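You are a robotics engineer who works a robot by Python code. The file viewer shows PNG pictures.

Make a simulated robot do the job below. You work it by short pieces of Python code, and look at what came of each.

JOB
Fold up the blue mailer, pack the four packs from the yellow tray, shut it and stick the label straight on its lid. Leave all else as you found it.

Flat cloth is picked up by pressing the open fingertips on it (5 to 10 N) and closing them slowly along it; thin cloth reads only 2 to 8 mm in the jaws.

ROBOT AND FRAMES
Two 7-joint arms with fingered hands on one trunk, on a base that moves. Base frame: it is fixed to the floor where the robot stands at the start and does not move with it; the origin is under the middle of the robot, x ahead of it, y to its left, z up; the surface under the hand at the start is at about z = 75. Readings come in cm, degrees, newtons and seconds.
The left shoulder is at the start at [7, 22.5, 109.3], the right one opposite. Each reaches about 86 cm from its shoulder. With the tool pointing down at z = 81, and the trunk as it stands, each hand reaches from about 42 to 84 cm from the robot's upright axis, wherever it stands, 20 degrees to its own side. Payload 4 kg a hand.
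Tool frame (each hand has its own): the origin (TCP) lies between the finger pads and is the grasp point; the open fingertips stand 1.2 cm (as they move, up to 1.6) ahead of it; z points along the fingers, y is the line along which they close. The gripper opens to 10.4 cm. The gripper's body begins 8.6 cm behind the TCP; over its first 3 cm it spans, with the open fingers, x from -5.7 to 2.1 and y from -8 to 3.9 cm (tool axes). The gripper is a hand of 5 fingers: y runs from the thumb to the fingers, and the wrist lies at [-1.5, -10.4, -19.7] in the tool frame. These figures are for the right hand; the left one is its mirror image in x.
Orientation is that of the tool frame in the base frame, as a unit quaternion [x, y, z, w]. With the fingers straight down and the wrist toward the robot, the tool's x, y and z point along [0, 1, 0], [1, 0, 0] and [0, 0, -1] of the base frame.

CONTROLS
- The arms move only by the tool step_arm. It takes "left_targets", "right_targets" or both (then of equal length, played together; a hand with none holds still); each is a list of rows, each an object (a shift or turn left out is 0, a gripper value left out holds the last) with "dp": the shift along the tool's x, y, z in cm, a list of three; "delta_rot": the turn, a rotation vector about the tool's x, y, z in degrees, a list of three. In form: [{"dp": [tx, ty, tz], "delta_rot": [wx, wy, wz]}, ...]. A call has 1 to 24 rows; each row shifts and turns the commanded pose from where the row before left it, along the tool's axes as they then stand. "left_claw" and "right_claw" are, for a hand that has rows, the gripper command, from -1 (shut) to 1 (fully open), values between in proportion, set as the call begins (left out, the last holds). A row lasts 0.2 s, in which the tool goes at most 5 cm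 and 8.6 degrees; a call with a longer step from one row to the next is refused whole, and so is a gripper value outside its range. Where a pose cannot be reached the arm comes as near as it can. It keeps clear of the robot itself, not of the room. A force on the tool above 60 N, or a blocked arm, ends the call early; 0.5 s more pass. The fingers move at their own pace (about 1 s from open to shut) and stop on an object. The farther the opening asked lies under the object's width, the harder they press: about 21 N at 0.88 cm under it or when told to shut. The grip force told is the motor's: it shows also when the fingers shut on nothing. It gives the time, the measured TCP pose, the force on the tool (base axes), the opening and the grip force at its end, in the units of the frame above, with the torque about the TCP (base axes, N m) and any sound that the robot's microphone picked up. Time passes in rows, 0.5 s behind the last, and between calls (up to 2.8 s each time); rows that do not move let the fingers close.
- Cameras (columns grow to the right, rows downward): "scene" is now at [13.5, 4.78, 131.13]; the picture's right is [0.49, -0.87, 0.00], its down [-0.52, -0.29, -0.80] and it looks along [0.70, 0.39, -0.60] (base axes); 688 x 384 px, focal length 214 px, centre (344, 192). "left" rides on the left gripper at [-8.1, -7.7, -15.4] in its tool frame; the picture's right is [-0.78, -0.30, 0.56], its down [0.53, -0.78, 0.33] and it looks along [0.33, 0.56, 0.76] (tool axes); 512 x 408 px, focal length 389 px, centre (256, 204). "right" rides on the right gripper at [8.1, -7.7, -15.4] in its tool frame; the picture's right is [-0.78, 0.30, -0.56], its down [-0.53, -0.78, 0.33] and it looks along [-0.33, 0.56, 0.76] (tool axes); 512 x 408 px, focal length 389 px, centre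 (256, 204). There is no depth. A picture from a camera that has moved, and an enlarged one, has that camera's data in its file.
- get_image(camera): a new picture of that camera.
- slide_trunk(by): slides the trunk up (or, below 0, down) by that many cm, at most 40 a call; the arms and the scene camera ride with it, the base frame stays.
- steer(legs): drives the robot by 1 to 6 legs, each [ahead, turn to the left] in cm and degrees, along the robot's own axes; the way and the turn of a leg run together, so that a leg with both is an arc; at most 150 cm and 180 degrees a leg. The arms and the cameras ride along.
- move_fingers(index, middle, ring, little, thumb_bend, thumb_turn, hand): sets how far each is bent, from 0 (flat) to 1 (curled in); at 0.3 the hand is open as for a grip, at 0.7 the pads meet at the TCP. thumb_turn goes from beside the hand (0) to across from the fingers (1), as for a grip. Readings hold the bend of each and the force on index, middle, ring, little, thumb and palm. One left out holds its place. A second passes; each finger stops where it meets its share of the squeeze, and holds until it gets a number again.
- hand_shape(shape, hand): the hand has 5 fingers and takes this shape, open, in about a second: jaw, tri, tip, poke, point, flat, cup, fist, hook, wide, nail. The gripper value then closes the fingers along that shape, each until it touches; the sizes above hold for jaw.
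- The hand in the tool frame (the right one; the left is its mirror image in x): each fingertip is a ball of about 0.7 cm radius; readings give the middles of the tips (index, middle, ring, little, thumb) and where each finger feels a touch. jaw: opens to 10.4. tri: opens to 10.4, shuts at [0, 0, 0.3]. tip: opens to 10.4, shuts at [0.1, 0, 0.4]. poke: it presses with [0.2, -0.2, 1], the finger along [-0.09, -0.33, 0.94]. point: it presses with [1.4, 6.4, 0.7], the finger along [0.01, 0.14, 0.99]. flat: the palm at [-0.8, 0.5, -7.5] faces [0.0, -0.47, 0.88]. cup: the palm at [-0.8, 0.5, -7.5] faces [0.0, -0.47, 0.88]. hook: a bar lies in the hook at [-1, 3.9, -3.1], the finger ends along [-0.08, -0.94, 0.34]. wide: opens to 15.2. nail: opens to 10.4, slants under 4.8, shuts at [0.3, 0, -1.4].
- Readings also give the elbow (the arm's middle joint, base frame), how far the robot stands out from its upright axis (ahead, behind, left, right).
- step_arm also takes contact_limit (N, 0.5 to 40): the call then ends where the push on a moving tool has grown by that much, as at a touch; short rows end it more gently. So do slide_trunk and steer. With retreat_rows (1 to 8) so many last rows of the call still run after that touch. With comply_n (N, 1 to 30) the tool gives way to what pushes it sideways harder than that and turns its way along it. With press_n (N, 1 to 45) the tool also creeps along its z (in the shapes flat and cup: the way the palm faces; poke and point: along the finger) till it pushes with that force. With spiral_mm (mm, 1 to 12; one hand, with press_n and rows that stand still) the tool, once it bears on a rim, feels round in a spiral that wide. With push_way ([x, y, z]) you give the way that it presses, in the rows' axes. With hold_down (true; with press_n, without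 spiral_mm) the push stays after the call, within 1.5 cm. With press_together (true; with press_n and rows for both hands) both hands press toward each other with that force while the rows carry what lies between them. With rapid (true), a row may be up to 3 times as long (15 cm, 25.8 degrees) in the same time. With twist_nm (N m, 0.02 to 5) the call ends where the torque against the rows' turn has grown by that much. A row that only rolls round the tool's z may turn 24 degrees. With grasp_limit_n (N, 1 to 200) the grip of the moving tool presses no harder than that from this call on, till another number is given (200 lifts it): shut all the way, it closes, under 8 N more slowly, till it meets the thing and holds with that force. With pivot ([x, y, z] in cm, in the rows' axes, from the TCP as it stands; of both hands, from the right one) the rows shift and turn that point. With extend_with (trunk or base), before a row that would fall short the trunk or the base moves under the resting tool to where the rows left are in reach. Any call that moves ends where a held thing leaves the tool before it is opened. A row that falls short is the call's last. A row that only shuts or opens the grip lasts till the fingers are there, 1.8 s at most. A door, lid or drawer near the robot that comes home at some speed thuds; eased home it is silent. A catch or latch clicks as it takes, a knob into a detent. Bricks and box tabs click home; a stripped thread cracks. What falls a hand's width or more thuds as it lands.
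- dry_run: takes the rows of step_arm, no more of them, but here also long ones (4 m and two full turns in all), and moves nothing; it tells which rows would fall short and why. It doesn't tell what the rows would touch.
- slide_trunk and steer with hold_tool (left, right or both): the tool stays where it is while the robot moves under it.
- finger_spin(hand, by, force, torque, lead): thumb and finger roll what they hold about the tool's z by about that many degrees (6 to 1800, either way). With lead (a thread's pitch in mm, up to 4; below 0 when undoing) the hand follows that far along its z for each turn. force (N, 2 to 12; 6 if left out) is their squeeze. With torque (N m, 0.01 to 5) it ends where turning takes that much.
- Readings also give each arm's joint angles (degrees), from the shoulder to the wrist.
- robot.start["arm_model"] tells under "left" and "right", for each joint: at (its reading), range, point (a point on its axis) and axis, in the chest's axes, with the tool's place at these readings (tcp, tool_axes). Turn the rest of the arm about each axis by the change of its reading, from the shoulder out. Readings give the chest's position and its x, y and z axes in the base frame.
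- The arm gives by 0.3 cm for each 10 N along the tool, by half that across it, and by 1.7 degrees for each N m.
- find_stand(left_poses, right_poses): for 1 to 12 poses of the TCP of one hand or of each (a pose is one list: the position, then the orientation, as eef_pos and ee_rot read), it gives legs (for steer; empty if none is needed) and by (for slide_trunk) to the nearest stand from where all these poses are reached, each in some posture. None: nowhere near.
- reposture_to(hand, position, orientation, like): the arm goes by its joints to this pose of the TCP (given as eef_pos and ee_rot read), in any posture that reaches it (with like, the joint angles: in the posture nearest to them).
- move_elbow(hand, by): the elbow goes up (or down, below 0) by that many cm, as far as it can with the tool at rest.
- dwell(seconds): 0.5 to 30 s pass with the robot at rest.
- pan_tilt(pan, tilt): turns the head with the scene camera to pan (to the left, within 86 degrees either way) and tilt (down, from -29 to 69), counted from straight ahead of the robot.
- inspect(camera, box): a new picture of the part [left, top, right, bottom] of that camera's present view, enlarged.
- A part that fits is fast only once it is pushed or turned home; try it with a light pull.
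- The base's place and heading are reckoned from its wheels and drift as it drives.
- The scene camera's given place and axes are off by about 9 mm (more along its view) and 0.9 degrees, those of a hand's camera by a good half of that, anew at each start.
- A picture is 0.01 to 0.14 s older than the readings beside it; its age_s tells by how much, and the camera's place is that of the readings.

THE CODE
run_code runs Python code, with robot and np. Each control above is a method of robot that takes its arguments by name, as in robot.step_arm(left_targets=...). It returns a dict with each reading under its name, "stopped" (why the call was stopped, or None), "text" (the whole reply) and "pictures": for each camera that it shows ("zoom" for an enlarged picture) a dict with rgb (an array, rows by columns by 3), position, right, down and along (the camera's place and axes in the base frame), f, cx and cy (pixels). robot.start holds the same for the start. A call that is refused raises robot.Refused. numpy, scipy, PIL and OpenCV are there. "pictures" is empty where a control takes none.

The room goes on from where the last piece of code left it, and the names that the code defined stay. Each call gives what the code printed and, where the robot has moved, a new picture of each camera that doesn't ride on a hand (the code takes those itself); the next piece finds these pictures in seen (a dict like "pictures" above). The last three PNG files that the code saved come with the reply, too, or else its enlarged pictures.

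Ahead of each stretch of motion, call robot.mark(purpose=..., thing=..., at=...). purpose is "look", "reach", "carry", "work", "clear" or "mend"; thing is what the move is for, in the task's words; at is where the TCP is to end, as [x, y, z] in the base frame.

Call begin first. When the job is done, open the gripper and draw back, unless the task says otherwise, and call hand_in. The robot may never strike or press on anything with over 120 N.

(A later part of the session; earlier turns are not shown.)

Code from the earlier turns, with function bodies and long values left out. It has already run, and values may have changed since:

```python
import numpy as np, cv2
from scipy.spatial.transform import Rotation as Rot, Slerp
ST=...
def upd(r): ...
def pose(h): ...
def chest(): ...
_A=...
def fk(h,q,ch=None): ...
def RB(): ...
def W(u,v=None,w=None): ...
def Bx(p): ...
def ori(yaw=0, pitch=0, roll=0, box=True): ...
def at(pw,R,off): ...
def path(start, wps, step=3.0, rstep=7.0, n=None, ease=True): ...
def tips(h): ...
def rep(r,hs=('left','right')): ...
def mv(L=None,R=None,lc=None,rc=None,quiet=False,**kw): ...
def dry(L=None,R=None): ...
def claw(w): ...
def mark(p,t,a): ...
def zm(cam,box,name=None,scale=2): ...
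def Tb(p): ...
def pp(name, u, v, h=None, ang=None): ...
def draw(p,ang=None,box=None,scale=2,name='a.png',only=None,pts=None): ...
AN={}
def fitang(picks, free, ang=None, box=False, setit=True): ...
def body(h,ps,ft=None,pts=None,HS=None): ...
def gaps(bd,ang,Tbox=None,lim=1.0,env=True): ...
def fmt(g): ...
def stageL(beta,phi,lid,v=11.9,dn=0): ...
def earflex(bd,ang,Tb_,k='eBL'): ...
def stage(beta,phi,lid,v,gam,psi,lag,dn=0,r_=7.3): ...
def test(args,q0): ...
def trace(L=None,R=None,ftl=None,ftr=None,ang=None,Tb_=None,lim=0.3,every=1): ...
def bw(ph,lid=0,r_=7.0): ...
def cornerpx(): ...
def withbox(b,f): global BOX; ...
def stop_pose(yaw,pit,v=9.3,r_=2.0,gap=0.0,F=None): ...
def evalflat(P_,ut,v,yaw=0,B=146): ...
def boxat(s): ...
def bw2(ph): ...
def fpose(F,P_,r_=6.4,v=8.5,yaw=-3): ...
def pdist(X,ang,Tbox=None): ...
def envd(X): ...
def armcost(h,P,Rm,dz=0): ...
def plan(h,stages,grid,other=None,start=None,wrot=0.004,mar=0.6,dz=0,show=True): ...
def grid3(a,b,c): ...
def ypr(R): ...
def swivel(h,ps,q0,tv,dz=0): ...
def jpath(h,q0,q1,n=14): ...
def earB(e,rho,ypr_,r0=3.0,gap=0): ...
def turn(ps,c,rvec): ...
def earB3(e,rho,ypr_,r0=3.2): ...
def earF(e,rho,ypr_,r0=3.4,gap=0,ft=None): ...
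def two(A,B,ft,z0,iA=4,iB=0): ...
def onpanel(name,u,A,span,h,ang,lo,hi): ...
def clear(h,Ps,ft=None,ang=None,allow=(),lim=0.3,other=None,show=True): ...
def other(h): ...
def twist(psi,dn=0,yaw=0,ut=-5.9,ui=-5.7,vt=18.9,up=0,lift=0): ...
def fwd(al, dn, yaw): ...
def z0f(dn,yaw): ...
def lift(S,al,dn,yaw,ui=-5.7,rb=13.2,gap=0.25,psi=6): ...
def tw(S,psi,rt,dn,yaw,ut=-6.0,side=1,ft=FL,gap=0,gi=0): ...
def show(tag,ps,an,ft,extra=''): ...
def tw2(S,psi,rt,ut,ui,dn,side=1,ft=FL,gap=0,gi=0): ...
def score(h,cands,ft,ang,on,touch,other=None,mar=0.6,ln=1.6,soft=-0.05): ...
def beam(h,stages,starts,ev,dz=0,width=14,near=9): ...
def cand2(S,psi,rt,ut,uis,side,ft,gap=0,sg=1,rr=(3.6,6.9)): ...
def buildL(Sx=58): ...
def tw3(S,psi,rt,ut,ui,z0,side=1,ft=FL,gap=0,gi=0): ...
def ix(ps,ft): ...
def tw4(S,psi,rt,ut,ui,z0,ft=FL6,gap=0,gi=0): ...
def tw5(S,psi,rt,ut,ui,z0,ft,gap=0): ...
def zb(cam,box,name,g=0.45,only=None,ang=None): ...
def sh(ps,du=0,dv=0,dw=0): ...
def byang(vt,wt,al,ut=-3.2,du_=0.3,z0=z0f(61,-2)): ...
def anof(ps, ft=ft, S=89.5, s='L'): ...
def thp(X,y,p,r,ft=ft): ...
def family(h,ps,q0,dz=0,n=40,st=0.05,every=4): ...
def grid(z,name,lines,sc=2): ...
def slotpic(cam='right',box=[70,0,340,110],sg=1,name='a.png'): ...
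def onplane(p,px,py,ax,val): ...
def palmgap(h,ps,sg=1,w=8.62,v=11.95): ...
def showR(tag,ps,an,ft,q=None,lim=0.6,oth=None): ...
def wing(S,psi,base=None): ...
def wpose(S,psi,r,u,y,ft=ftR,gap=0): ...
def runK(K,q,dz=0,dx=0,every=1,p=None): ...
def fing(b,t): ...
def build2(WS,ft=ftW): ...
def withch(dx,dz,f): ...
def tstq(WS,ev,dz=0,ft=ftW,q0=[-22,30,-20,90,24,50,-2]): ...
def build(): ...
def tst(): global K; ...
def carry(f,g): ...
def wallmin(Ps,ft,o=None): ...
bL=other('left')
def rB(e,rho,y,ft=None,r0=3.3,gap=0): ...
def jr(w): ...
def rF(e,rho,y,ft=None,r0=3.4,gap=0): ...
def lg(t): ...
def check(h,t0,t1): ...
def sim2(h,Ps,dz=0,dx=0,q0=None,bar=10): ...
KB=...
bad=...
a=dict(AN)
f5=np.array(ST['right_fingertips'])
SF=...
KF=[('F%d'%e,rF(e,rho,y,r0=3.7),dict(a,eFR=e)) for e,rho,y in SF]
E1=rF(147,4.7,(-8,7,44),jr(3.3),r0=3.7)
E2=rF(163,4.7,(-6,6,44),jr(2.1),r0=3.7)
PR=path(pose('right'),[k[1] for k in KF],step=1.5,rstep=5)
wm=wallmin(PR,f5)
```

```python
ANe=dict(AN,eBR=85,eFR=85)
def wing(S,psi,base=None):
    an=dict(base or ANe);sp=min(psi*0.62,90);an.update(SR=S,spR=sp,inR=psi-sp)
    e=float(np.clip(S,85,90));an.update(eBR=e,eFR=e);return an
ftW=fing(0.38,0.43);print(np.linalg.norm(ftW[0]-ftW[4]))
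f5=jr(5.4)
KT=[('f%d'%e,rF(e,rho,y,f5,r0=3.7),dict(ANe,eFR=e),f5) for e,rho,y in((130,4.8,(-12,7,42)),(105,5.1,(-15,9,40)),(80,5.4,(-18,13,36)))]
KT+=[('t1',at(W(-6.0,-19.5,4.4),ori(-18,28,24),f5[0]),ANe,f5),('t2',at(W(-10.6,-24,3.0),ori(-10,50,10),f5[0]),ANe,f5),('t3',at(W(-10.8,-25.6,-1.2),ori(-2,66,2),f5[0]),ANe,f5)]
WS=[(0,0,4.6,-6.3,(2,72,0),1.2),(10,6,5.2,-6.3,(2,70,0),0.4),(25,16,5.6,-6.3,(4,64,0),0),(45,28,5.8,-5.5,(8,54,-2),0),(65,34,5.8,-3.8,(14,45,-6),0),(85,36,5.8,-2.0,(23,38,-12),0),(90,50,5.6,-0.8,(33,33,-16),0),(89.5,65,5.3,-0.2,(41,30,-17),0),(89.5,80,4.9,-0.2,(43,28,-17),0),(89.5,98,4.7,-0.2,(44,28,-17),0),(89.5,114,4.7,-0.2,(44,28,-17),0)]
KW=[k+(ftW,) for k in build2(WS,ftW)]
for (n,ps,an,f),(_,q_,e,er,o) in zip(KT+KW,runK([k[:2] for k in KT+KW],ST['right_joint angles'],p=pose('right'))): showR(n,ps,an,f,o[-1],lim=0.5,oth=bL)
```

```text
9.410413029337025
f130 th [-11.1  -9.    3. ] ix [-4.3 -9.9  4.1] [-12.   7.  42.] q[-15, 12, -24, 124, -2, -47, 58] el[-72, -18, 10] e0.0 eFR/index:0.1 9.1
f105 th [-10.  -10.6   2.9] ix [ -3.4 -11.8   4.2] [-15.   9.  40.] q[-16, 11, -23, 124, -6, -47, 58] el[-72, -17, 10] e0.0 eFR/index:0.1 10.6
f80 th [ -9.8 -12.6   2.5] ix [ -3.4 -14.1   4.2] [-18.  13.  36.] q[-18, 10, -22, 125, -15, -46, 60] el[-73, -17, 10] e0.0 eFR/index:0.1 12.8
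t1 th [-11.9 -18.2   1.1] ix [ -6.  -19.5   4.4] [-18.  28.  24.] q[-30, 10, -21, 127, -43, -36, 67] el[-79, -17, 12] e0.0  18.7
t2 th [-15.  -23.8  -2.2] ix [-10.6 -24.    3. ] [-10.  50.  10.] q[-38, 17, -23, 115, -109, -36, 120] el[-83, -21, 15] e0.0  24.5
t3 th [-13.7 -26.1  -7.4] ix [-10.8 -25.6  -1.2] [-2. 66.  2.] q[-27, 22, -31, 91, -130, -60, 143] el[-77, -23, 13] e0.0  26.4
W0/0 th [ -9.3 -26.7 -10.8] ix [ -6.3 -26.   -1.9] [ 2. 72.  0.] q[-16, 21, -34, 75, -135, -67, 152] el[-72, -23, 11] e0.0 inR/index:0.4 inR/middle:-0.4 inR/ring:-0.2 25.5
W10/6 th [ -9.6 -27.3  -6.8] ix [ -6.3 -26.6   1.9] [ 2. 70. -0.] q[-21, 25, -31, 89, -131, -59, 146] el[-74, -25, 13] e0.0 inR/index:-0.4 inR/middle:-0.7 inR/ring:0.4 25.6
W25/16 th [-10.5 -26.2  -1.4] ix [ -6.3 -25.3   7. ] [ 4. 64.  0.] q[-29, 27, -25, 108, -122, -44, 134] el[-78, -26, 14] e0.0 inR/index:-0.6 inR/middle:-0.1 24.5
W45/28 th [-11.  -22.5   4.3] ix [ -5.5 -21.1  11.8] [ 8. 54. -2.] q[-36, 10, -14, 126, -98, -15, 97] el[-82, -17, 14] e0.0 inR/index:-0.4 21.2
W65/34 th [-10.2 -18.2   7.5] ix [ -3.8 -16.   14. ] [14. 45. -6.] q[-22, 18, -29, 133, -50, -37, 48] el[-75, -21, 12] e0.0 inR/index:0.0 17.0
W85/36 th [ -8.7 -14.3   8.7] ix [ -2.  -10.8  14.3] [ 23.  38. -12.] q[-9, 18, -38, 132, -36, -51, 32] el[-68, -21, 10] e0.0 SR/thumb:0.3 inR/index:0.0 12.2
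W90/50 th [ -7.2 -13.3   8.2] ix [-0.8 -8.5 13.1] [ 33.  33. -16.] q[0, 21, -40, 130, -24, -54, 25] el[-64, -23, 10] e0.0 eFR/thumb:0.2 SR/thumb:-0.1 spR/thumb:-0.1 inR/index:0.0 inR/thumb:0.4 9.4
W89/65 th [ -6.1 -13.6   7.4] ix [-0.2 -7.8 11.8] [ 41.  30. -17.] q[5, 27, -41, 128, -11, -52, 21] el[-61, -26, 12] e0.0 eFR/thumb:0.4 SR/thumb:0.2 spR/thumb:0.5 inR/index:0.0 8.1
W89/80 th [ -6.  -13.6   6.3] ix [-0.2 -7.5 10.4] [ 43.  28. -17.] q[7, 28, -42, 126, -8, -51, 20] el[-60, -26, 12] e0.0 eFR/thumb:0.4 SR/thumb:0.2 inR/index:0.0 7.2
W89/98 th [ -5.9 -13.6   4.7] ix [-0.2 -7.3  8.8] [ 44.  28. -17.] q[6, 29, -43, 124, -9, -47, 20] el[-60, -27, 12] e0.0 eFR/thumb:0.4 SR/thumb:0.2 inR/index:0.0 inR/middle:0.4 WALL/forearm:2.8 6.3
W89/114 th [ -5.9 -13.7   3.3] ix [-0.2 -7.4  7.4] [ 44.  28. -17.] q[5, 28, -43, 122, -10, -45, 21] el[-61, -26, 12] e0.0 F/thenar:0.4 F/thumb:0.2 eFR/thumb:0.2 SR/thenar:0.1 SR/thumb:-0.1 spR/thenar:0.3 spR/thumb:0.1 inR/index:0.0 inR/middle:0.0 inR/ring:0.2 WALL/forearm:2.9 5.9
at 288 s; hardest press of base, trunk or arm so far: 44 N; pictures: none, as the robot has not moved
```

```python
KT=[('f%d'%e,rF(e,rho,y,ftW,r0=3.9),dict(ANe,eFR=e),ftW) for e,rho,y in((105,5.3,(-13,8,41)),(80,5.4,(-17,13,36)))]
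KT+=[('t1',at(W(-6.0,-19.5,5.2),ori(-18,28,24),ftW[0]),ANe,ftW),('t2',at(W(-10.6,-24,3.0),ori(-10,50,10),ftW[0]),ANe,ftW),('t3',at(W(-10.6,-25.6,-1.8),ori(-2,66,2),ftW[0]),ANe,ftW),('W0',at(W(-6.4,-26,-2.5),ori(2,72,0),ftW[0]),ANe,ftW)]
showR('now',pose('right'),dict(ANe,eFR=131),ftW)
PR=path(pose('right'),[k[1] for k in KT],step=2.0,rstep=6);o=sim2('right',PR);wm=wallmin(PR,ftW,o);print(len(PR),wm,o[-1][0].round(0))
bad=False
for ps in path(pose('right'),[k[1] for k in KT],n=60,ease=False)[12:]:
    g=[x for x in gaps(body('right',ps,ftW),ANe,lim=0.5)]
    if g: print(Bx(ps[0]+ps[1].apply(ftW[0])).round(1),fmt(g));bad|=any(x[2]<0.15 for x in g)
if not bad and wm.min()>3 and dry(R=PR):
    mark('reach','right side wall of the mailer: under its overhang',PR[-1][0])
    r=upd(robot.move_fingers(index=0.38,middle=0.38,ring=0.38,little=0.38,thumb_bend=0.43,hand='right'));rep(r,['right']);print(ST['right_fingertips'])
    r=mv(R=PR);print(Tb(ST['right_elbow']),Bx(tips('right')).round(1))
    AN['eFR']=85
    zs=zm('scene',[270,140,420,250]);draw(zs,name='a.png');zr=zb('right',[0,0,512,408],'b.png');zl=zb('left',[0,0,400,240],'c.png')
```

```text
now th [-12.9  -8.1   2.9] ix [-3.6 -8.5  4.2] [-6.  6. 44.]  eFR/index:-0.4 eFR/middle:0.6 
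18 [ 8.3  9.5 11.1 11.9 11.9 11.9 12.  12.  12.  11.3  8.7  6.8  5.8  5.8  6.   6.1  6.3  6.4] [ -16.   20.  -34.   73. -135.  -67.  153.]
[ -6.4 -26.   -2.5] inR/middle:0.2 inR/ring:0.4
dry: every row is in reach
clock: 289.7 | left_mean force: [-0.89, 1.06, 21.24] | left_still pressing with: 22 | left_touch: [[-0.99, 5.08, 1.08], [0.86, 4.48, 1.11], -, -, [-0.46, -5.46, 0.93]] | right_mean force: [0.03, -0.36, -0.13] | right_touch: [[0.89, 4.37, 0.63], -, -, -, -] | hardest press of base, trunk or arm so far: 44 N | stops so far: 1  
  right box [-8.35 -8.87  3.49] F [1.  0.4 0. ] M [0.05, 0.02, -0.01] w 7.05 ff [0.3, 0.0, 0.0, 0.0, 0.1, 0.0] elb [-6.13, -20.37, 85.24] q [-12.0, 17.2, -26.5, 122.6, 7.7, -44.4, 56.1]
[[0.57, 4.87, 0.43], [-1.39, 4.62, 0.29], [-2.82, 4.91, 0.01], [-4.11, 4.08, -1.33], [-0.43, -3.59, 0.16]]
clock: 293.8 | left_still pressing with: 22 | left_touch: [[-1.06, 5.1, 1.07], [0.8, 4.5, 1.1], -, -, [-0.38, -5.53, 1.02]] | right joints allow a turn about the tool's z of: [50.0, -150.0] | hardest press of base, trunk or arm so far: 44 N | stops so far: 1  
  right box [ -8.05 -26.4   -7.02] F [-1.   0.6 -0.3] M [0.0, 0.0, 0.0] w 7.59 ff [0.0, 0.0, 0.0, 0.0, 0.0, 0.0] elb [-7.57, -22.2, 85.74] q [-14.6, 20.8, -35.9, 72.7, -133.8, -68.7, 152.0]
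[-71.16 -22.61  10.85] [[ -6.2 -25.7  -2.6]
 [ -6.3 -27.4  -2.5]
 [ -6.4 -29.2  -2.4]
 [ -7.9 -30.7  -2. ]
 [ -9.2 -26.9 -11.1]]
at 294 s; hardest press of base, trunk or arm so far: 44 N; pictures: scene, a.png, b.png, c.png
```

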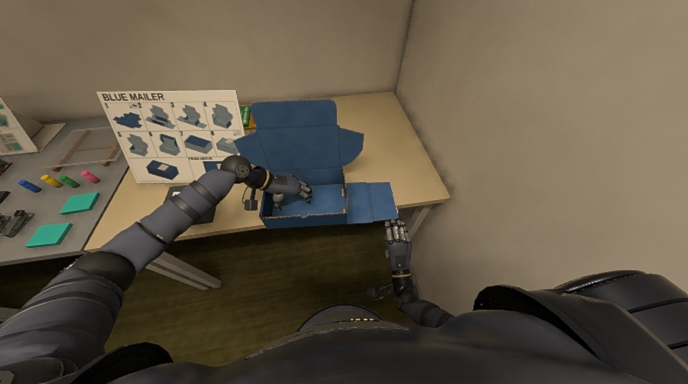

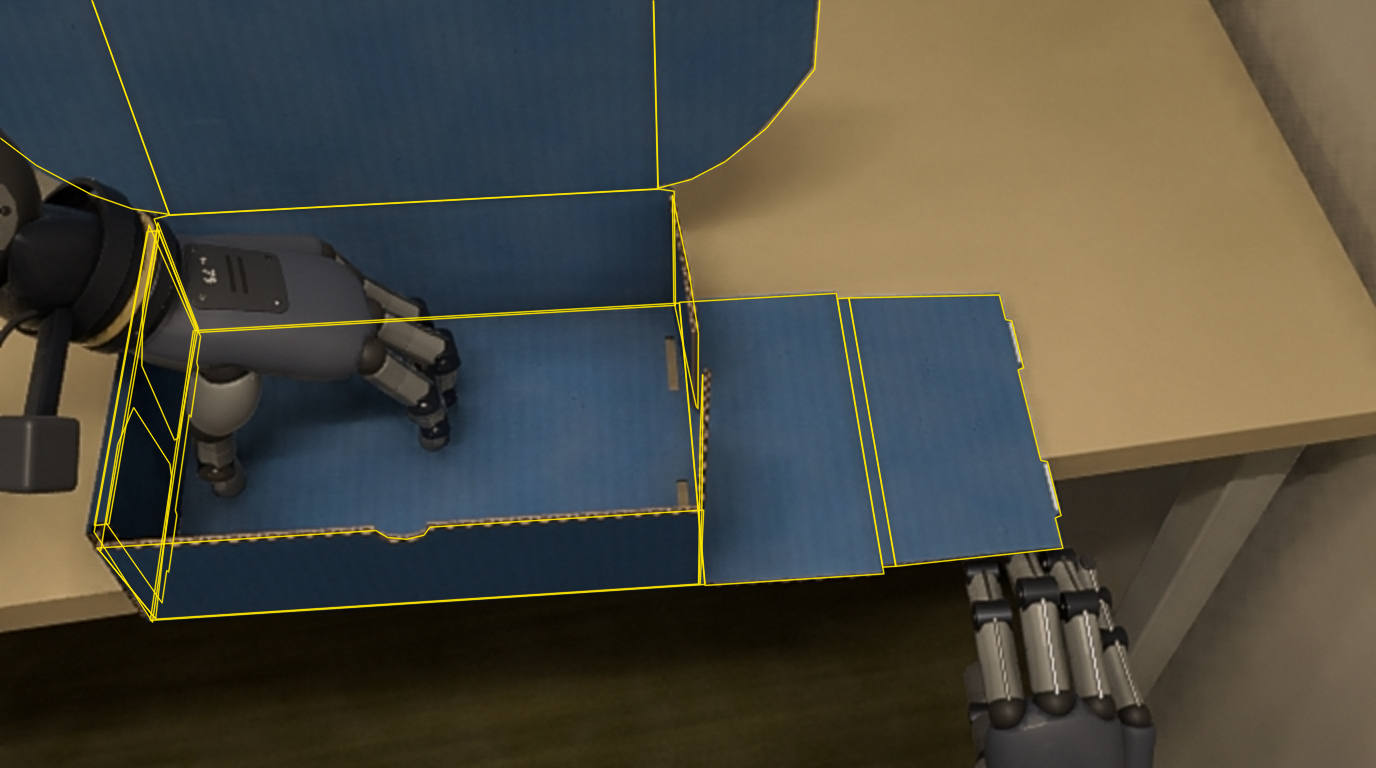

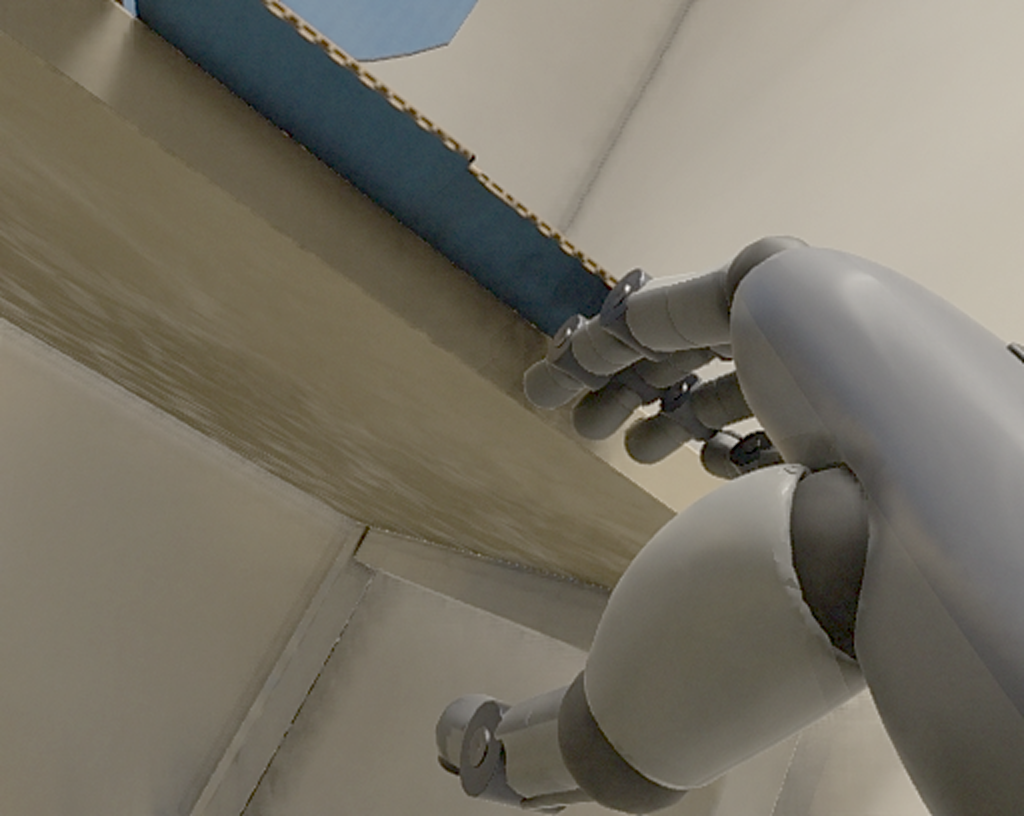

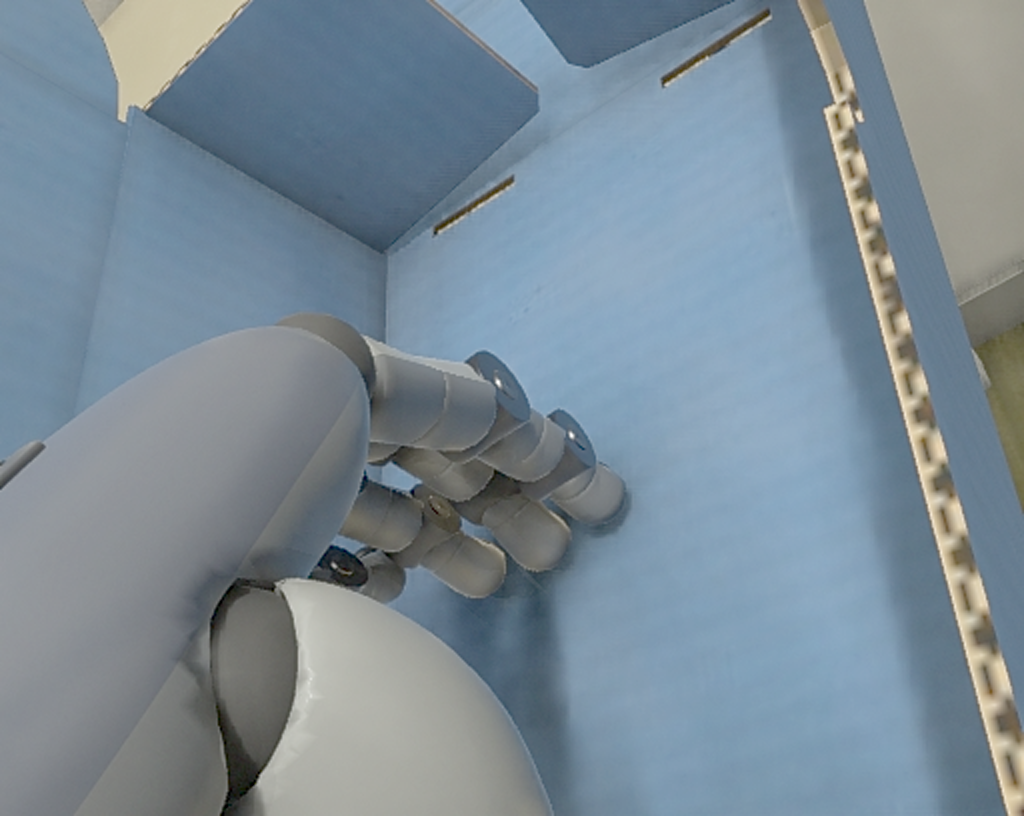

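```python
ftW=np.array(ST['right_fingertips']);print(ftW,np.linalg.norm(ftW[0]-ftW[4]))
WS=[(0,0,4.5,-5.7,(2,73,0),0.9),(10,6,5.0,-5.6,(3,72,0),0.5),(25,16,5.4,-5.5,(6,66,0),0.2),(45,28,5.6,-4.9,(10,56,-2),0),(65,34,5.7,-3.5,(16,46,-5),0),(80,36,5.7,-2.3,(22,40,-9),0)]
KW=build2(WS,ftW)
PR=path(pose('right'),[k[1] for k in KW],step=1.7,rstep=4.5);o=sim2('right',PR);wm=wallmin(PR,ftW,o);print(len(PR),wm)
for k in o[::2]: print(k[0].round(0),Tb(k[3][3]).round(0))
for n,ps,an in KW: showR(n,ps,an,ftW,oth=bL,lim=0.5)
dry(R=PR)
```

```text
[[ 0.64  4.79  0.43]
 [-1.06  4.82  0.3 ]
 [-2.82  4.91  0.01]
 [-4.3   4.78 -1.5 ]
 [-0.43 -4.25  0.15]] 9.107409071739339
18 [ 6.   5.4  4.4  3.4  2.5  1.8  1.4  1.6  2.4  4.   6.7 11.5  8.2  5.8  4.8  4.6  4.9  5.1]
[ -14.   21.  -36.   73. -134.  -68.  152.] [-71. -23.  11.]
[ -17.   24.  -34.   81. -132.  -64.  149.] [-72. -24.  12.]
[ -21.   28.  -32.   93. -128.  -56.  144.] [-74. -26.  13.]
[ -25.   30.  -29.  104. -123.  -48.  138.] [-76. -27.  14.]
[ -29.   27.  -24.  114. -115.  -36.  127.] [-78. -26.  15.]
[ -32.   19.  -18.  122. -104.  -22.  108.] [-80. -22.  14.]
[-30.  17. -20. 129. -66. -21.  67.] [-79. -20.  13.]
[-20.  23. -30. 133. -48. -37.  51.] [-74. -24.  12.]
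[-11.  23. -36. 133. -38. -46.  41.] [-69. -24.  11.]
W0/0 th [ -8.6 -27.1 -10.2] ix [ -5.7 -25.9  -1.6] [ 2. 73. -0.]  inR/index:0.0 inR/middle:-0.8 inR/ring:-0.6 25.2
W10/6 th [ -8.6 -27.7  -6.7] ix [ -5.6 -26.4   1.8] [ 3. 72. -0.]  inR/index:-0.3 inR/middle:-0.7 inR/ring:0.4 25.3
W25/16 th [ -9.3 -26.7  -1.4] ix [ -5.5 -25.3   6.7] [ 6. 66.  0.]  inR/index:-0.6 inR/middle:-0.1 24.3
W45/28 th [-10.  -23.    4.3] ix [ -4.9 -21.1  11.6] [10. 56. -2.]  inR/index:-0.3 20.9
W65/34 th [ -9.5 -18.8   7.7] ix [ -3.5 -16.   13.9] [16. 46. -5.]  inR/index:0.0 16.9
W80/36 th [ -8.6 -15.7   8.8] ix [ -2.3 -12.1  14.3] [22. 40. -9.]  inR/index:0.0 13.4
dry: every row is in reach
at 294 s; hardest press of base, trunk or arm so far: 44 N; pictures: scene
```

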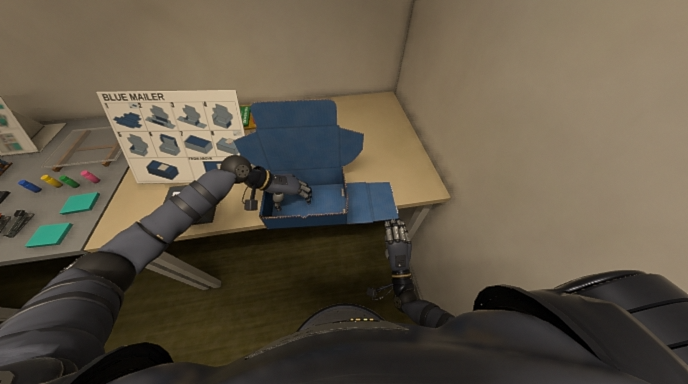

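```python
for ys in ([(-2,73,0),(-4,71,0),(-2,65,0),(5,55,-2),(14,45,-5),(21,39,-9)],[(2,73,5),(2,72,10),(4,66,12),(8,56,6),(14,45,-2),(21,39,-9)],[(2,70,0),(2,66,0),(4,59,0),(8,51,-2),(14,43,-5),(21,38,-9)],[(-2,71,3),(-3,68,6),(0,61,7),(6,52,3),(13,44,-3),(20,38,-9)]):
    WS2=[w[:4]+(y,w[5]) for w,y in zip(WS,ys)];KW=build2(WS2,ftW)
    PR=path(pose('right'),[k[1] for k in KW],step=1.7,rstep=4.5);o=sim2('right',PR);wm=wallmin(PR,ftW,o);print(len(PR),wm,o[-1][0].round(0),min(abs(k[0][5]) for k in o).round(0))
    print('   ',[fmt(gaps(body('right',ps,ftW),an,lim=0.0)) for n,ps,an in KW])
```

```text
18 [ 6.6  7.3  6.8  6.4  5.8  5.4  5.4  5.5  6.2  7.5  9.9 12.  10.3  7.8  6.5  6.1  6.2  6.3] [-10.  21. -36. 133. -36. -49.  36.] 19.0
    ['inR/middle:-0.7 inR/ring:-0.6', 'inR/index:-0.5 inR/middle:-0.8', 'inR/index:-0.8 inR/middle:-0.4', 'inR/index:-0.5', '', '']
18 [ 5.7  4.4  2.8  1.1 -0.2 -1.3 -2.1 -2.3 -1.6 -0.2  2.4  7.3  5.2  3.4  3.1  3.4  4.1  4.4] [ -7.  24. -40. 133. -37. -52.  41.] 14.0
    ['inR/middle:-0.8 inR/ring:-0.4', 'inR/index:-0.2 inR/middle:-0.7', 'inR/index:-0.3', 'inR/index:-0.0', '', '']
18 [ 5.7  4.9  4.   3.3  2.8  2.7  3.   3.8  5.6  8.3 11.1  8.7  6.7  5.8  5.6  5.6  5.8  6. ] [ -9.  21. -37. 134. -34. -51.  36.] 16.0
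    ['inR/index:-0.1 inR/middle:-0.7 inR/ring:-0.6', 'inR/index:-0.6 inR/middle:-0.8', 'inR/index:-0.8 inR/middle:-0.2', 'inR/index:-0.5', '', '']
18 [6.1 5.5 4.3 3.3 2.5 1.9 1.6 2.1 3.3 5.7 8.9 7.6 5.6 4.8 4.7 5.  5.5 5.8] [ -8.  22. -39. 134. -36. -53.  38.] 16.0
    ['inR/index:-0.1 inR/middle:-0.8 inR/ring:-0.6', 'inR/index:-0.5 inR/middle:-0.8', 'inR/index:-0.6 inR/middle:-0.0', 'inR/index:-0.3', '', '']
at 294 s; hardest press of base, trunk or arm so far: 44 N; pictures: none, as the robot has not moved
```

```python
WS=[(0,0,4.5,-5.7,(-2,73,0),0.9),(10,6,5.0,-5.7,(-4,71,0),0.5),(25,16,5.4,-5.6,(-2,65,0),0.3),(45,28,5.6,-5.3,(5,55,-2),0.1),(65,34,5.7,-3.9,(14,45,-5),0),(79,36,5.7,-2.5,(21,39,-9),0)]
KW=build2(WS,ftW)
PR=path(pose('right'),[k[1] for k in KW],step=1.6,rstep=4.2);o=sim2('right',PR);wm=wallmin(PR,ftW,o);print(len(PR),wm.min())
if wm.min()>4 and dry(R=PR):
    mark('work','right side wall of the mailer: fold it up',PR[-1][0])
    r=mv(R=PR);print(Tb(ST['right_elbow']),Bx(tips('right')).round(1))
    AN.update(KW[-1][2])
    zs=zm('scene',[270,130,420,240]);draw(zs,name='a.png');zr=zb('right',[0,0,512,408],'b.png');zl=zb('left',[0,0,400,240],'c.png')
```

```text
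19 5.3
dry: every row is in reach
clock: 298.1 | left_still pressing with: 22 | left_touch: [[-1.0, 5.11, 1.07], [0.79, 4.49, 1.14], -, -, [-0.35, -5.48, 0.97]] | right_touch: [[1.65, 4.81, 0.92], -, -, -, -] | right joints allow a turn about the tool's z of: [40.0, -310.0] | hardest press of base, trunk or arm so far: 44 N | stops so far: 1  
  right box [ -6.26 -14.39  11.62] F [ 0.9 -0.8  0.6] M [0.01, 0.01, -0.04] w 7.41 ff [0.9, 0.0, 0.1, 0.0, 0.0, 0.0] elb [-5.78, -21.58, 85.42] q [-11.3, 20.5, -35.9, 134.1, -35.8, -49.3, 36.0]
[-69.32 -22.17  10.53] [[ -2.9 -12.1  14. ]
 [ -2.1 -14.1  14.5]
 [ -1.9 -15.7  15. ]
 [ -2.6 -17.3  16.3]
 [ -9.1 -16.    8.9]]
at 298 s; hardest press of base, trunk or arm so far: 44 N; pictures: scene, a.png, b.png, c.png
```

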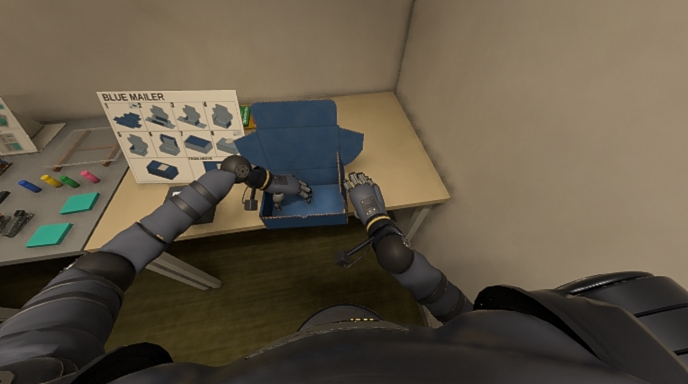

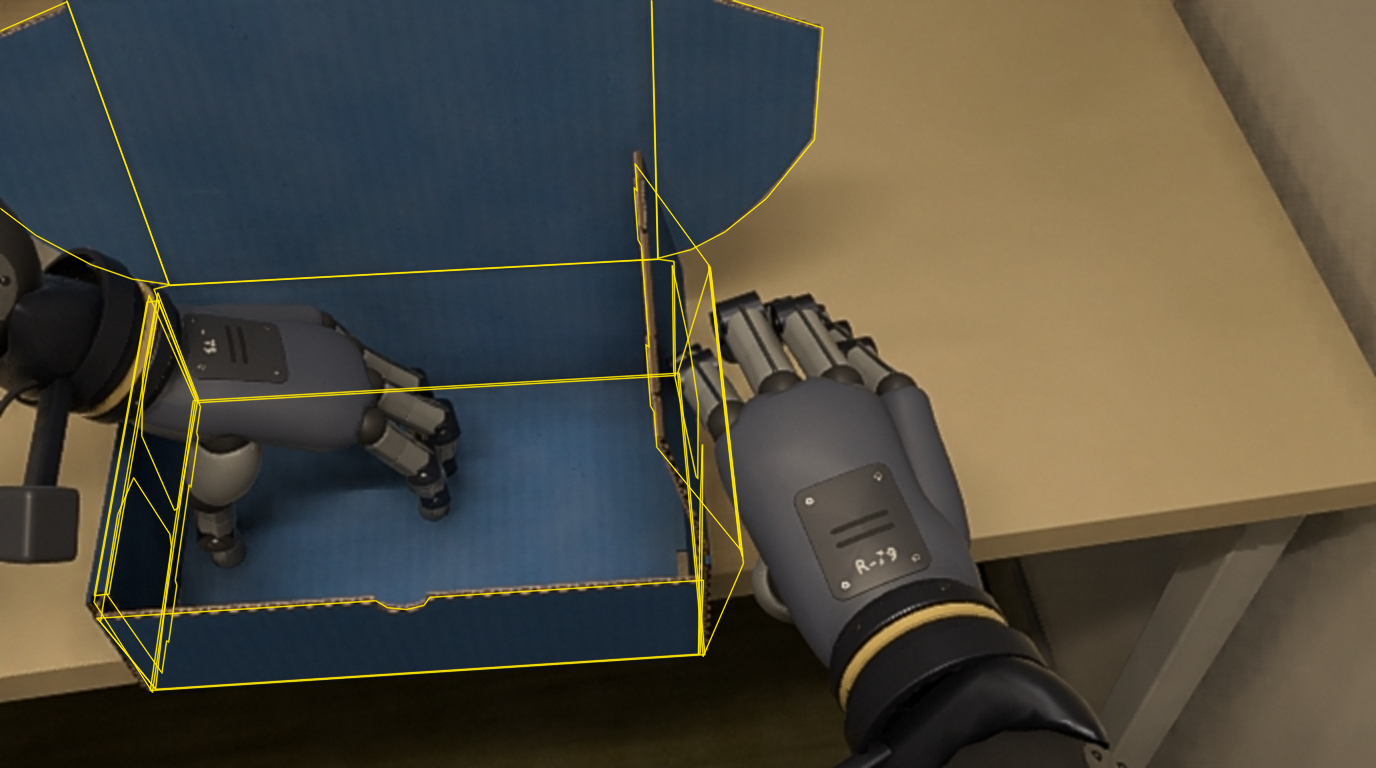

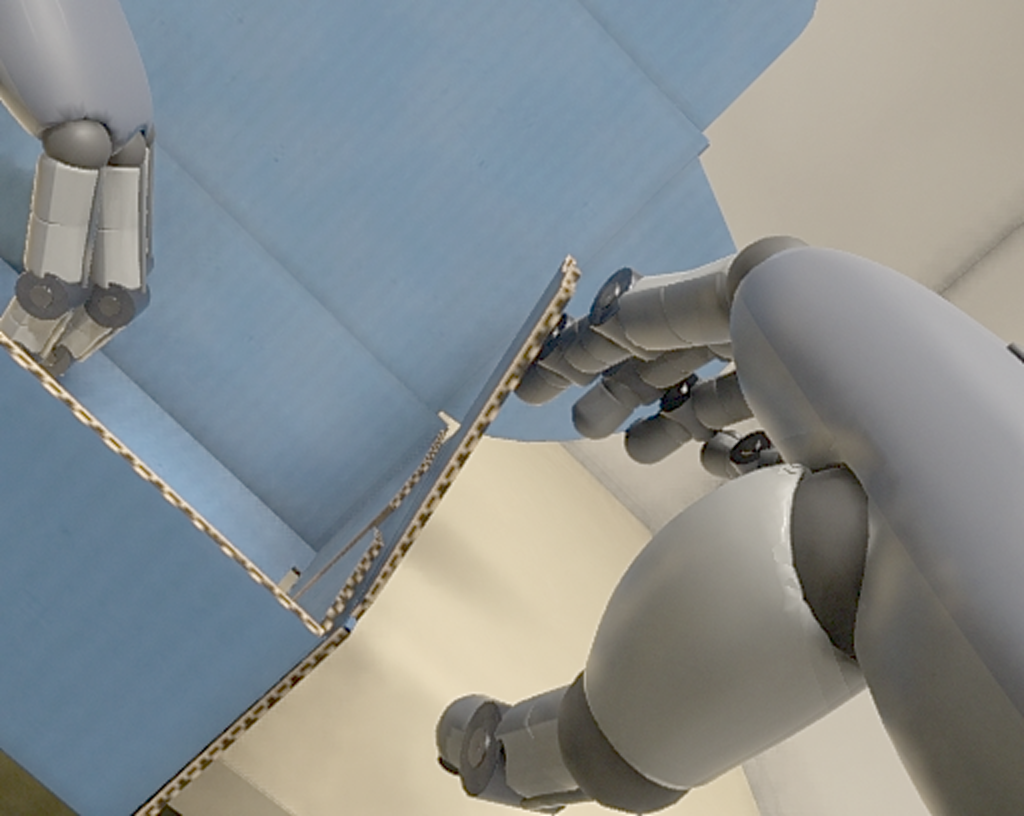

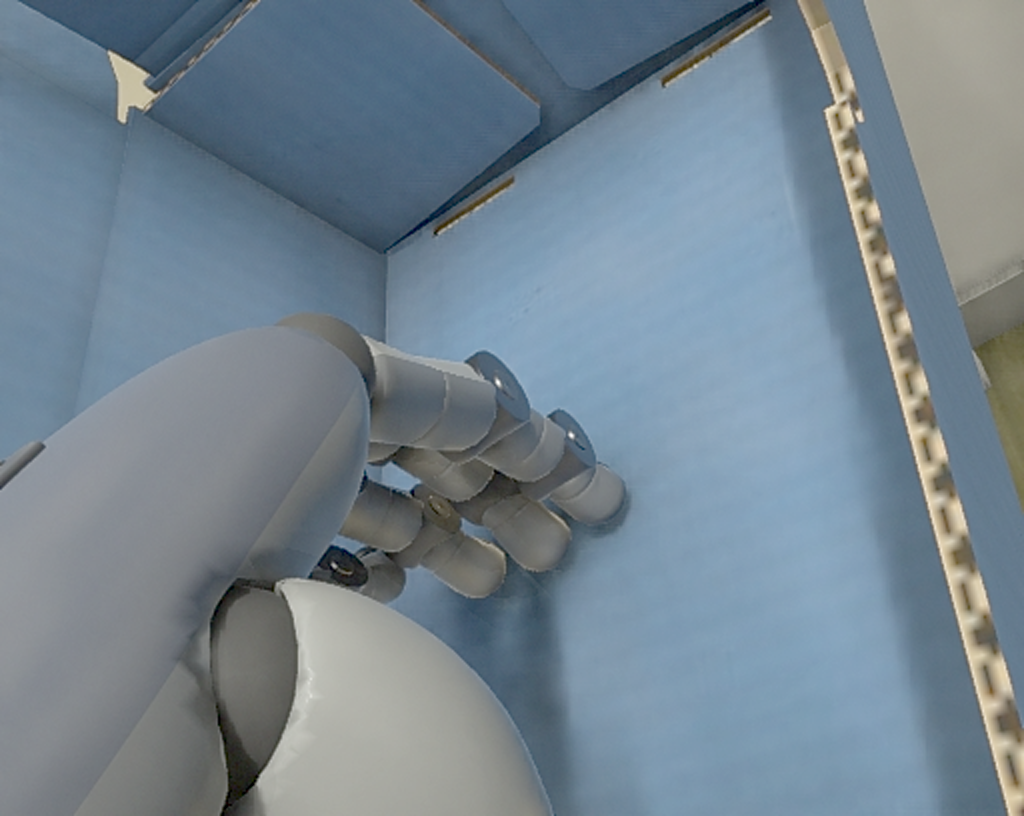

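```python
fitang([(zr,570,258,'inR',-7.53,-29.35),(zr,349,628,'SR',-8.25,-20.81),(zs,637,152,'inR',7.53,-29.35),(zs,657,447,'inR',-7.53,-29.35),(zl,146,84,'SR',8.25,-20.81),(zl,152,93,'SR',8.25,-20.81)][:5],['SR','inR'],ang=dict(AN,spR=10,inR=8,SR=88))
ftW=np.array(ST['right_fingertips']);ftW[0,0]=0.75;spW=np.linalg.norm(ftW[0]-ftW[4]);print(ftW,spW)
def stageR(S,psi,r,ui,ut,st,roll,ft=None):
    # index on the inner wall at ui, thumb at ut and |v|=st; the span fixes the thumb's height
    ft=ftW if ft is None else ft;sp=np.linalg.norm(ft[0]-ft[4]);an=wing(S,psi);B=pp('inR',ui,-21.42-r,-0.72,an)
    dw=np.sqrt(max(sp**2-(ui-ut)**2-(st+B[1])**2,0));A=np.array([ut,-st,B[2]-dw]);d=B-A
    yaw=np.degrees(np.arctan2(d[1],d[0]));pit=np.degrees(np.arcsin(d[2]/sp));z0=(RB().inv()*ori(yaw,pit,roll)).apply([0,0,1])
    return two(A,B,ft,z0),an
def trial(SS):
    Kk=[('%d'%(s[0]+s[1]),)+stageR(*s) for s in SS]
    for (n,ps,an),(_,q_,e,er,o) in zip(Kk,runK([k[:2] for k in Kk],ST['right_joint angles'],p=pose('right'))): showR(n,ps,an,ftW,o[-1],lim=0.5,oth=bL)
    return Kk
for rl in(-10,-18):
    print(rl);Kk=trial([(90.5,35,5.6,-2.0,-7.9,14.6,rl+3),(90,50,5.4,-1.5,-6.8,13.9,rl),(89.5,65,5.15,-1.2,-6.2,13.62,rl),(89.5,80,4.9,-1.2,-6.1,13.58,rl),(89.5,98,4.65,-1.2,-6.1,13.58,rl),(89.5,114,4.6,-1.2,-6.1,13.58,rl)])
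```

```text
{'SR': np.float64(89.4), 'inR': np.float64(5.0)} shift [-0. -0. -0.] res cm [-0.19  0.53  0.01  0.07 -0.14 -0.01 -0.06 -0.4  -0.28  0.11]
[[ 0.75  4.63  0.47]
 [-1.15  4.97  0.46]
 [-2.82  4.91  0.01]
 [-4.3   4.78 -1.5 ]
 [-0.43 -4.25  0.15]] 8.963771527655085
-10
125 th [ -7.9 -14.6   9.3] ix [-2.  -9.6 13.9] [31. 33. -2.] q[1, 32, -37, 133, -6, -48, 32] el[-63, -28, 13] e0.0 inR/index:0.0 WALL/forearm:0.9 11.1
140 th [ -6.8 -13.9   8. ] ix [-1.5 -8.6 12.9] [36. 36. -5.] q[1, 33, -38, 129, -8, -40, 31] el[-63, -29, 13] e0.0 inR/index:0.0 WALL/forearm:0.7 9.6
154 th [ -6.2 -13.6   7. ] ix [-1.2 -7.9 11.7] [40. 35. -5.] q[5, 35, -40, 126, -3, -37, 30] el[-61, -30, 14] e0.0 eFR/thumb:0.4 SR/thumb:0.2 inR/index:0.0 WALL/forearm:-0.5 8.4
169 th [ -6.1 -13.6   6. ] ix [-1.2 -7.5 10.4] [43. 32. -6.] q[8, 37, -43, 125, 2, -38, 28] el[-60, -31, 15] e0.0 eFR/thumb:0.4 SR/thumb:0.1 inR/index:0.0 WALL/forearm:-1.3 7.5
187 th [ -6.1 -13.6   4.6] ix [-1.2 -7.4  8.8] [43. 31. -6.] q[8, 37, -44, 123, 2, -37, 27] el[-60, -31, 15] e0.0 eFR/thumb:0.4 SR/thumb:0.2 inR/index:0.0 inR/middle:0.2 WALL/forearm:-1.2 6.7
203 th [ -6.1 -13.6   3. ] ix [-1.2 -7.5  7.4] [43. 33. -6.] q[6, 36, -43, 120, -2, -32, 28] el[-61, -30, 14] e0.0 eFR/thumb:0.4 SR/thumb:0.2 spR/little:0.3 inR/index:0.0 inR/little:0.3 inR/middle:-0.1 inR/ring:-0.3 WALL/forearm:-0.6 6.3
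-18
125 th [ -7.9 -14.6   9.3] ix [-2.  -9.6 13.9] [ 32.  34. -10.] q[-1, 27, -39, 133, -18, -52, 29] el[-64, -26, 12] e0.0 inR/index:0.0 11.1
140 th [ -6.8 -13.9   8. ] ix [-1.5 -8.6 12.9] [ 37.  37. -13.] q[-2, 28, -39, 129, -20, -43, 30] el[-64, -26, 12] e0.0 inR/index:0.0 9.6
154 th [ -6.2 -13.6   7. ] ix [-1.2 -7.9 11.7] [ 41.  36. -13.] q[1, 30, -40, 127, -16, -40, 29] el[-63, -27, 12] e0.0 eFR/thumb:0.4 SR/thumb:0.2 inR/index:0.0 WALL/forearm:2.0 8.4
169 th [ -6.1 -13.6   6. ] ix [-1.2 -7.5 10.4] [ 43.  33. -14.] q[4, 32, -43, 126, -11, -41, 27] el[-61, -28, 13] e0.0 eFR/thumb:0.4 SR/thumb:0.1 inR/index:0.0 WALL/forearm:1.0 7.5
187 th [ -6.1 -13.6   4.6] ix [-1.2 -7.4  8.8] [ 44.  32. -14.] q[4, 32, -43, 124, -11, -40, 27] el[-61, -28, 13] e0.0 eFR/thumb:0.4 SR/thumb:0.2 inR/index:0.0 inR/middle:0.4 WALL/forearm:1.1 6.7
203 th [ -6.1 -13.6   3. ] ix [-1.2 -7.5  7.4] [ 43.  34. -14.] q[1, 31, -42, 121, -15, -36, 29] el[-63, -28, 13] e0.0 eFR/thumb:0.4 SR/thumb:0.2 inR/index:0.0 inR/middle:0.0 inR/ring:0.1 WALL/forearm:1.7 6.3
at 298 s; hardest press of base, trunk or arm so far: 44 N; pictures: none, as the robot has not moved
```

```python
for rl in(-26,-32):
    print(rl);Kk=trial([(90.5,35,5.6,-2.0,-7.9,14.6,rl+7),(90,50,5.4,-1.5,-6.8,13.9,rl+2),(89.5,65,5.15,-1.2,-6.2,13.62,rl),(89.5,80,4.9,-1.2,-6.1,13.58,rl),(89.5,98,4.65,-1.2,-6.1,13.58,rl),(89.5,114,4.6,-1.2,-6.1,13.58,rl)])
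```

```text
-26
125 th [ -7.9 -14.6   9.3] ix [-2.  -9.6 13.9] [ 32.  35. -15.] q[-2, 24, -40, 133, -24, -53, 28] el[-65, -24, 11] e0.0 inR/index:0.0 11.1
140 th [ -6.8 -13.9   8. ] ix [-1.5 -8.6 12.9] [ 37.  38. -19.] q[-4, 24, -40, 129, -30, -45, 29] el[-65, -24, 11] e0.0 inR/index:0.0 9.6
154 th [ -6.2 -13.6   7. ] ix [-1.2 -7.9 11.7] [ 41.  37. -22.] q[-2, 26, -41, 126, -29, -42, 29] el[-65, -25, 11] e0.0 eFR/thumb:0.4 SR/thumb:0.2 inR/index:0.0 8.4
169 th [ -6.1 -13.6   6. ] ix [-1.2 -7.5 10.4] [ 44.  34. -22.] q[1, 27, -43, 125, -24, -43, 26] el[-63, -26, 12] e0.0 eFR/thumb:0.4 SR/thumb:0.1 inR/index:0.0 7.5
187 th [ -6.1 -13.6   4.6] ix [-1.2 -7.4  8.8] [ 45.  33. -22.] q[1, 28, -44, 123, -24, -42, 26] el[-63, -26, 12] e0.0 F/thumb:0.4 eFR/thumb:0.4 SR/thumb:0.2 inR/index:0.0 6.7
203 th [ -6.1 -13.6   3. ] ix [-1.2 -7.5  7.4] [ 44.  34. -22.] q[-2, 26, -42, 121, -29, -38, 29] el[-65, -25, 11] e0.0 F/thenar:0.1 F/thumb:0.3 eFR/thenar:0.2 eFR/thumb:0.3 SR/thumb:0.2 inR/index:0.0 inR/middle:0.2 inR/ring:0.4 6.3
-32
125 th [ -7.9 -14.6   9.3] ix [-2.  -9.6 13.9] [ 33.  36. -21.] q[-4, 21, -41, 132, -34, -54, 26] el[-66, -22, 10] e0.0 inR/index:0.0 11.1
140 th [ -6.8 -13.9   8. ] ix [-1.5 -8.6 12.9] [ 38.  39. -26.] q[-5, 21, -42, 127, -40, -46, 30] el[-66, -22, 10] e0.0 inR/index:0.0 9.6
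154 th [ -6.2 -13.6   7. ] ix [-1.2 -7.9 11.7] [ 42.  38. -28.] q[-4, 22, -42, 125, -39, -43, 29] el[-66, -23, 10] e0.0 eFR/thumb:0.4 SR/thumb:0.2 inR/index:0.0 8.4
169 th [ -6.1 -13.6   6. ] ix [-1.2 -7.5 10.4] [ 45.  35. -28.] q[-2, 24, -44, 124, -34, -44, 27] el[-64, -24, 11] e0.0 eFR/thumb:0.4 SR/thumb:0.1 inR/index:0.0 7.5
187 th [ -6.1 -13.6   4.6] ix [-1.2 -7.4  8.8] [ 45.  34. -29.] q[-2, 24, -44, 122, -34, -43, 27] el[-64, -24, 11] e0.0 F/thumb:0.2 eFR/thumb:0.3 SR/thumb:0.2 inR/index:0.0 6.7
203 th [ -6.1 -13.6   3. ] ix [-1.2 -7.5  7.4] [ 45.  35. -28.] q[-4, 23, -43, 120, -39, -39, 30] el[-66, -23, 11] e0.0 F/thenar:0.1 F/thumb:0.2 eFR/thenar:0.2 eFR/thumb:0.2 SR/thumb:0.2 inR/index:0.0 inR/middle:0.4 6.3
at 298 s; hardest press of base, trunk or arm so far: 44 N; pictures: none, as the robot has not moved
```

```python
SSr=[(90.5,33,5.7,-1.8,-7.7,14.7,-24),(90,50,5.45,-1.0,-6.2,13.95,-29),(89.5,65,5.2,-0.6,-5.5,13.66,-31),(89.5,79,4.9,-0.5,-5.4,13.6,-31)]
Kk=trial(SSr+[(89.5,98,4.65,-0.5,-5.4,13.58,-31),(89.5,114,4.6,-0.5,-5.4,13.58,-31)])[:4]
PR=path(pose('right'),[k[1] for k in Kk],step=0.8,rstep=3.5);wm=wallmin(PR,ftW);print(len(PR),wm.min())
if wm.min()>3.5 and dry(R=PR):
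    mark('work','right inner wall of the mailer: roll it over',PR[-1][0])
    r=mv(R=PR,contact_limit=12);print(Tb(ST['right_elbow']),Bx(tips('right')).round(2),ST['right_fingertips'])
    AN.update(Kk[-1][2])
    zs=zb('scene',[300,150,390,230],'a.png');zr=zb('right',[100,150,400,400],'b.png');zl=zb('left',[0,0,400,240],'c.png')
```

```text
123 th [ -7.7 -14.7   9.5] ix [-1.8 -9.8 14.1] [ 32.  36. -20.] q[-4, 21, -41, 132, -32, -54, 27] el[-66, -23, 10] e0.0 inR/index:0.0 11.2
140 th [ -6.2 -14.    8. ] ix [-1.  -8.6 13. ] [ 39.  39. -25.] q[-4, 22, -41, 127, -36, -45, 29] el[-66, -23, 10] e0.0 inR/index:0.0 9.5
154 th [ -5.5 -13.7   7. ] ix [-0.6 -7.9 11.8] [ 43.  38. -27.] q[-2, 24, -42, 125, -35, -42, 29] el[-65, -24, 11] e0.0 eFR/thumb:0.5 SR/thumb:0.2 inR/index:0.0 8.2
168 th [ -5.4 -13.6   6.1] ix [-0.5 -7.5 10.5] [ 44.  35. -27.] q[0, 25, -43, 124, -31, -44, 26] el[-64, -24, 11] e0.0 eFR/thumb:0.4 SR/thumb:0.2 spR/thumb:0.4 inR/index:0.0 7.3
187 th [ -5.4 -13.6   4.6] ix [-0.5 -7.4  8.8] [ 45.  34. -28.] q[0, 25, -44, 122, -32, -42, 27] el[-64, -24, 11] e0.0 F/thenar:0.5 F/thumb:-0.1 eFR/thumb:0.0 SR/thumb:-0.1 spR/thumb:0.2 inR/index:0.0 inR/thumb:0.5 6.4
203 th [ -5.4 -13.6   3. ] ix [-0.5 -7.5  7.4] [ 44.  35. -27.] q[-3, 23, -42, 119, -36, -38, 30] el[-65, -24, 11] e0.0 F/thenar:-0.5 F/thumb:-0.2 eFR/thenar:-0.4 eFR/thumb:-0.2 SR/thenar:-0.0 SR/thumb:-0.1 spR/thenar:0.3 inR/index:0.0 inR/middle:0.3 6.1
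11 4.2
dry: every row is in reach
clock: 301.5 | left_still pressing with: 22 | left_touch: [[-0.91, 5.08, 1.11], [0.81, 4.49, 1.1], -, -, [-0.41, -5.51, 1.04]] | right_touch: [[1.16, 5.14, 0.69], -, -, -, -] | right joints allow a turn about the tool's z of: [40.0, -290.0] | hardest press of base, trunk or arm so far: 44 N | stops so far: 1  
  right box [ -2.92 -10.72   8.5 ] F [ 0.4 -1.6  2.3] M [0.1, -0.04, -0.06] w 7.98 ff [2.1, 0.0, 0.0, 0.0, 0.1, 0.0] elb [0.29, -23.01, 85.86] q [-0.2, 24.4, -43.3, 123.6, -31.7, -43.4, 26.5]
[-63.42 -24.18  10.97] [[ -0.04  -7.11  11.04]
 [  0.79  -8.8   11.47]
 [  1.17 -10.22  12.39]
 [  0.69 -11.55  13.97]
 [ -5.11 -13.5    6.11]] [[0.75, 5.21, 0.25], [-1.15, 4.97, 0.46], [-2.82, 4.91, 0.01], [-4.3, 4.78, -1.5], [-0.43, -4.25, 0.15]]
at 303 s; hardest press of base, trunk or arm so far: 44 N; pictures: scene, a.png, b.png, c.png
```

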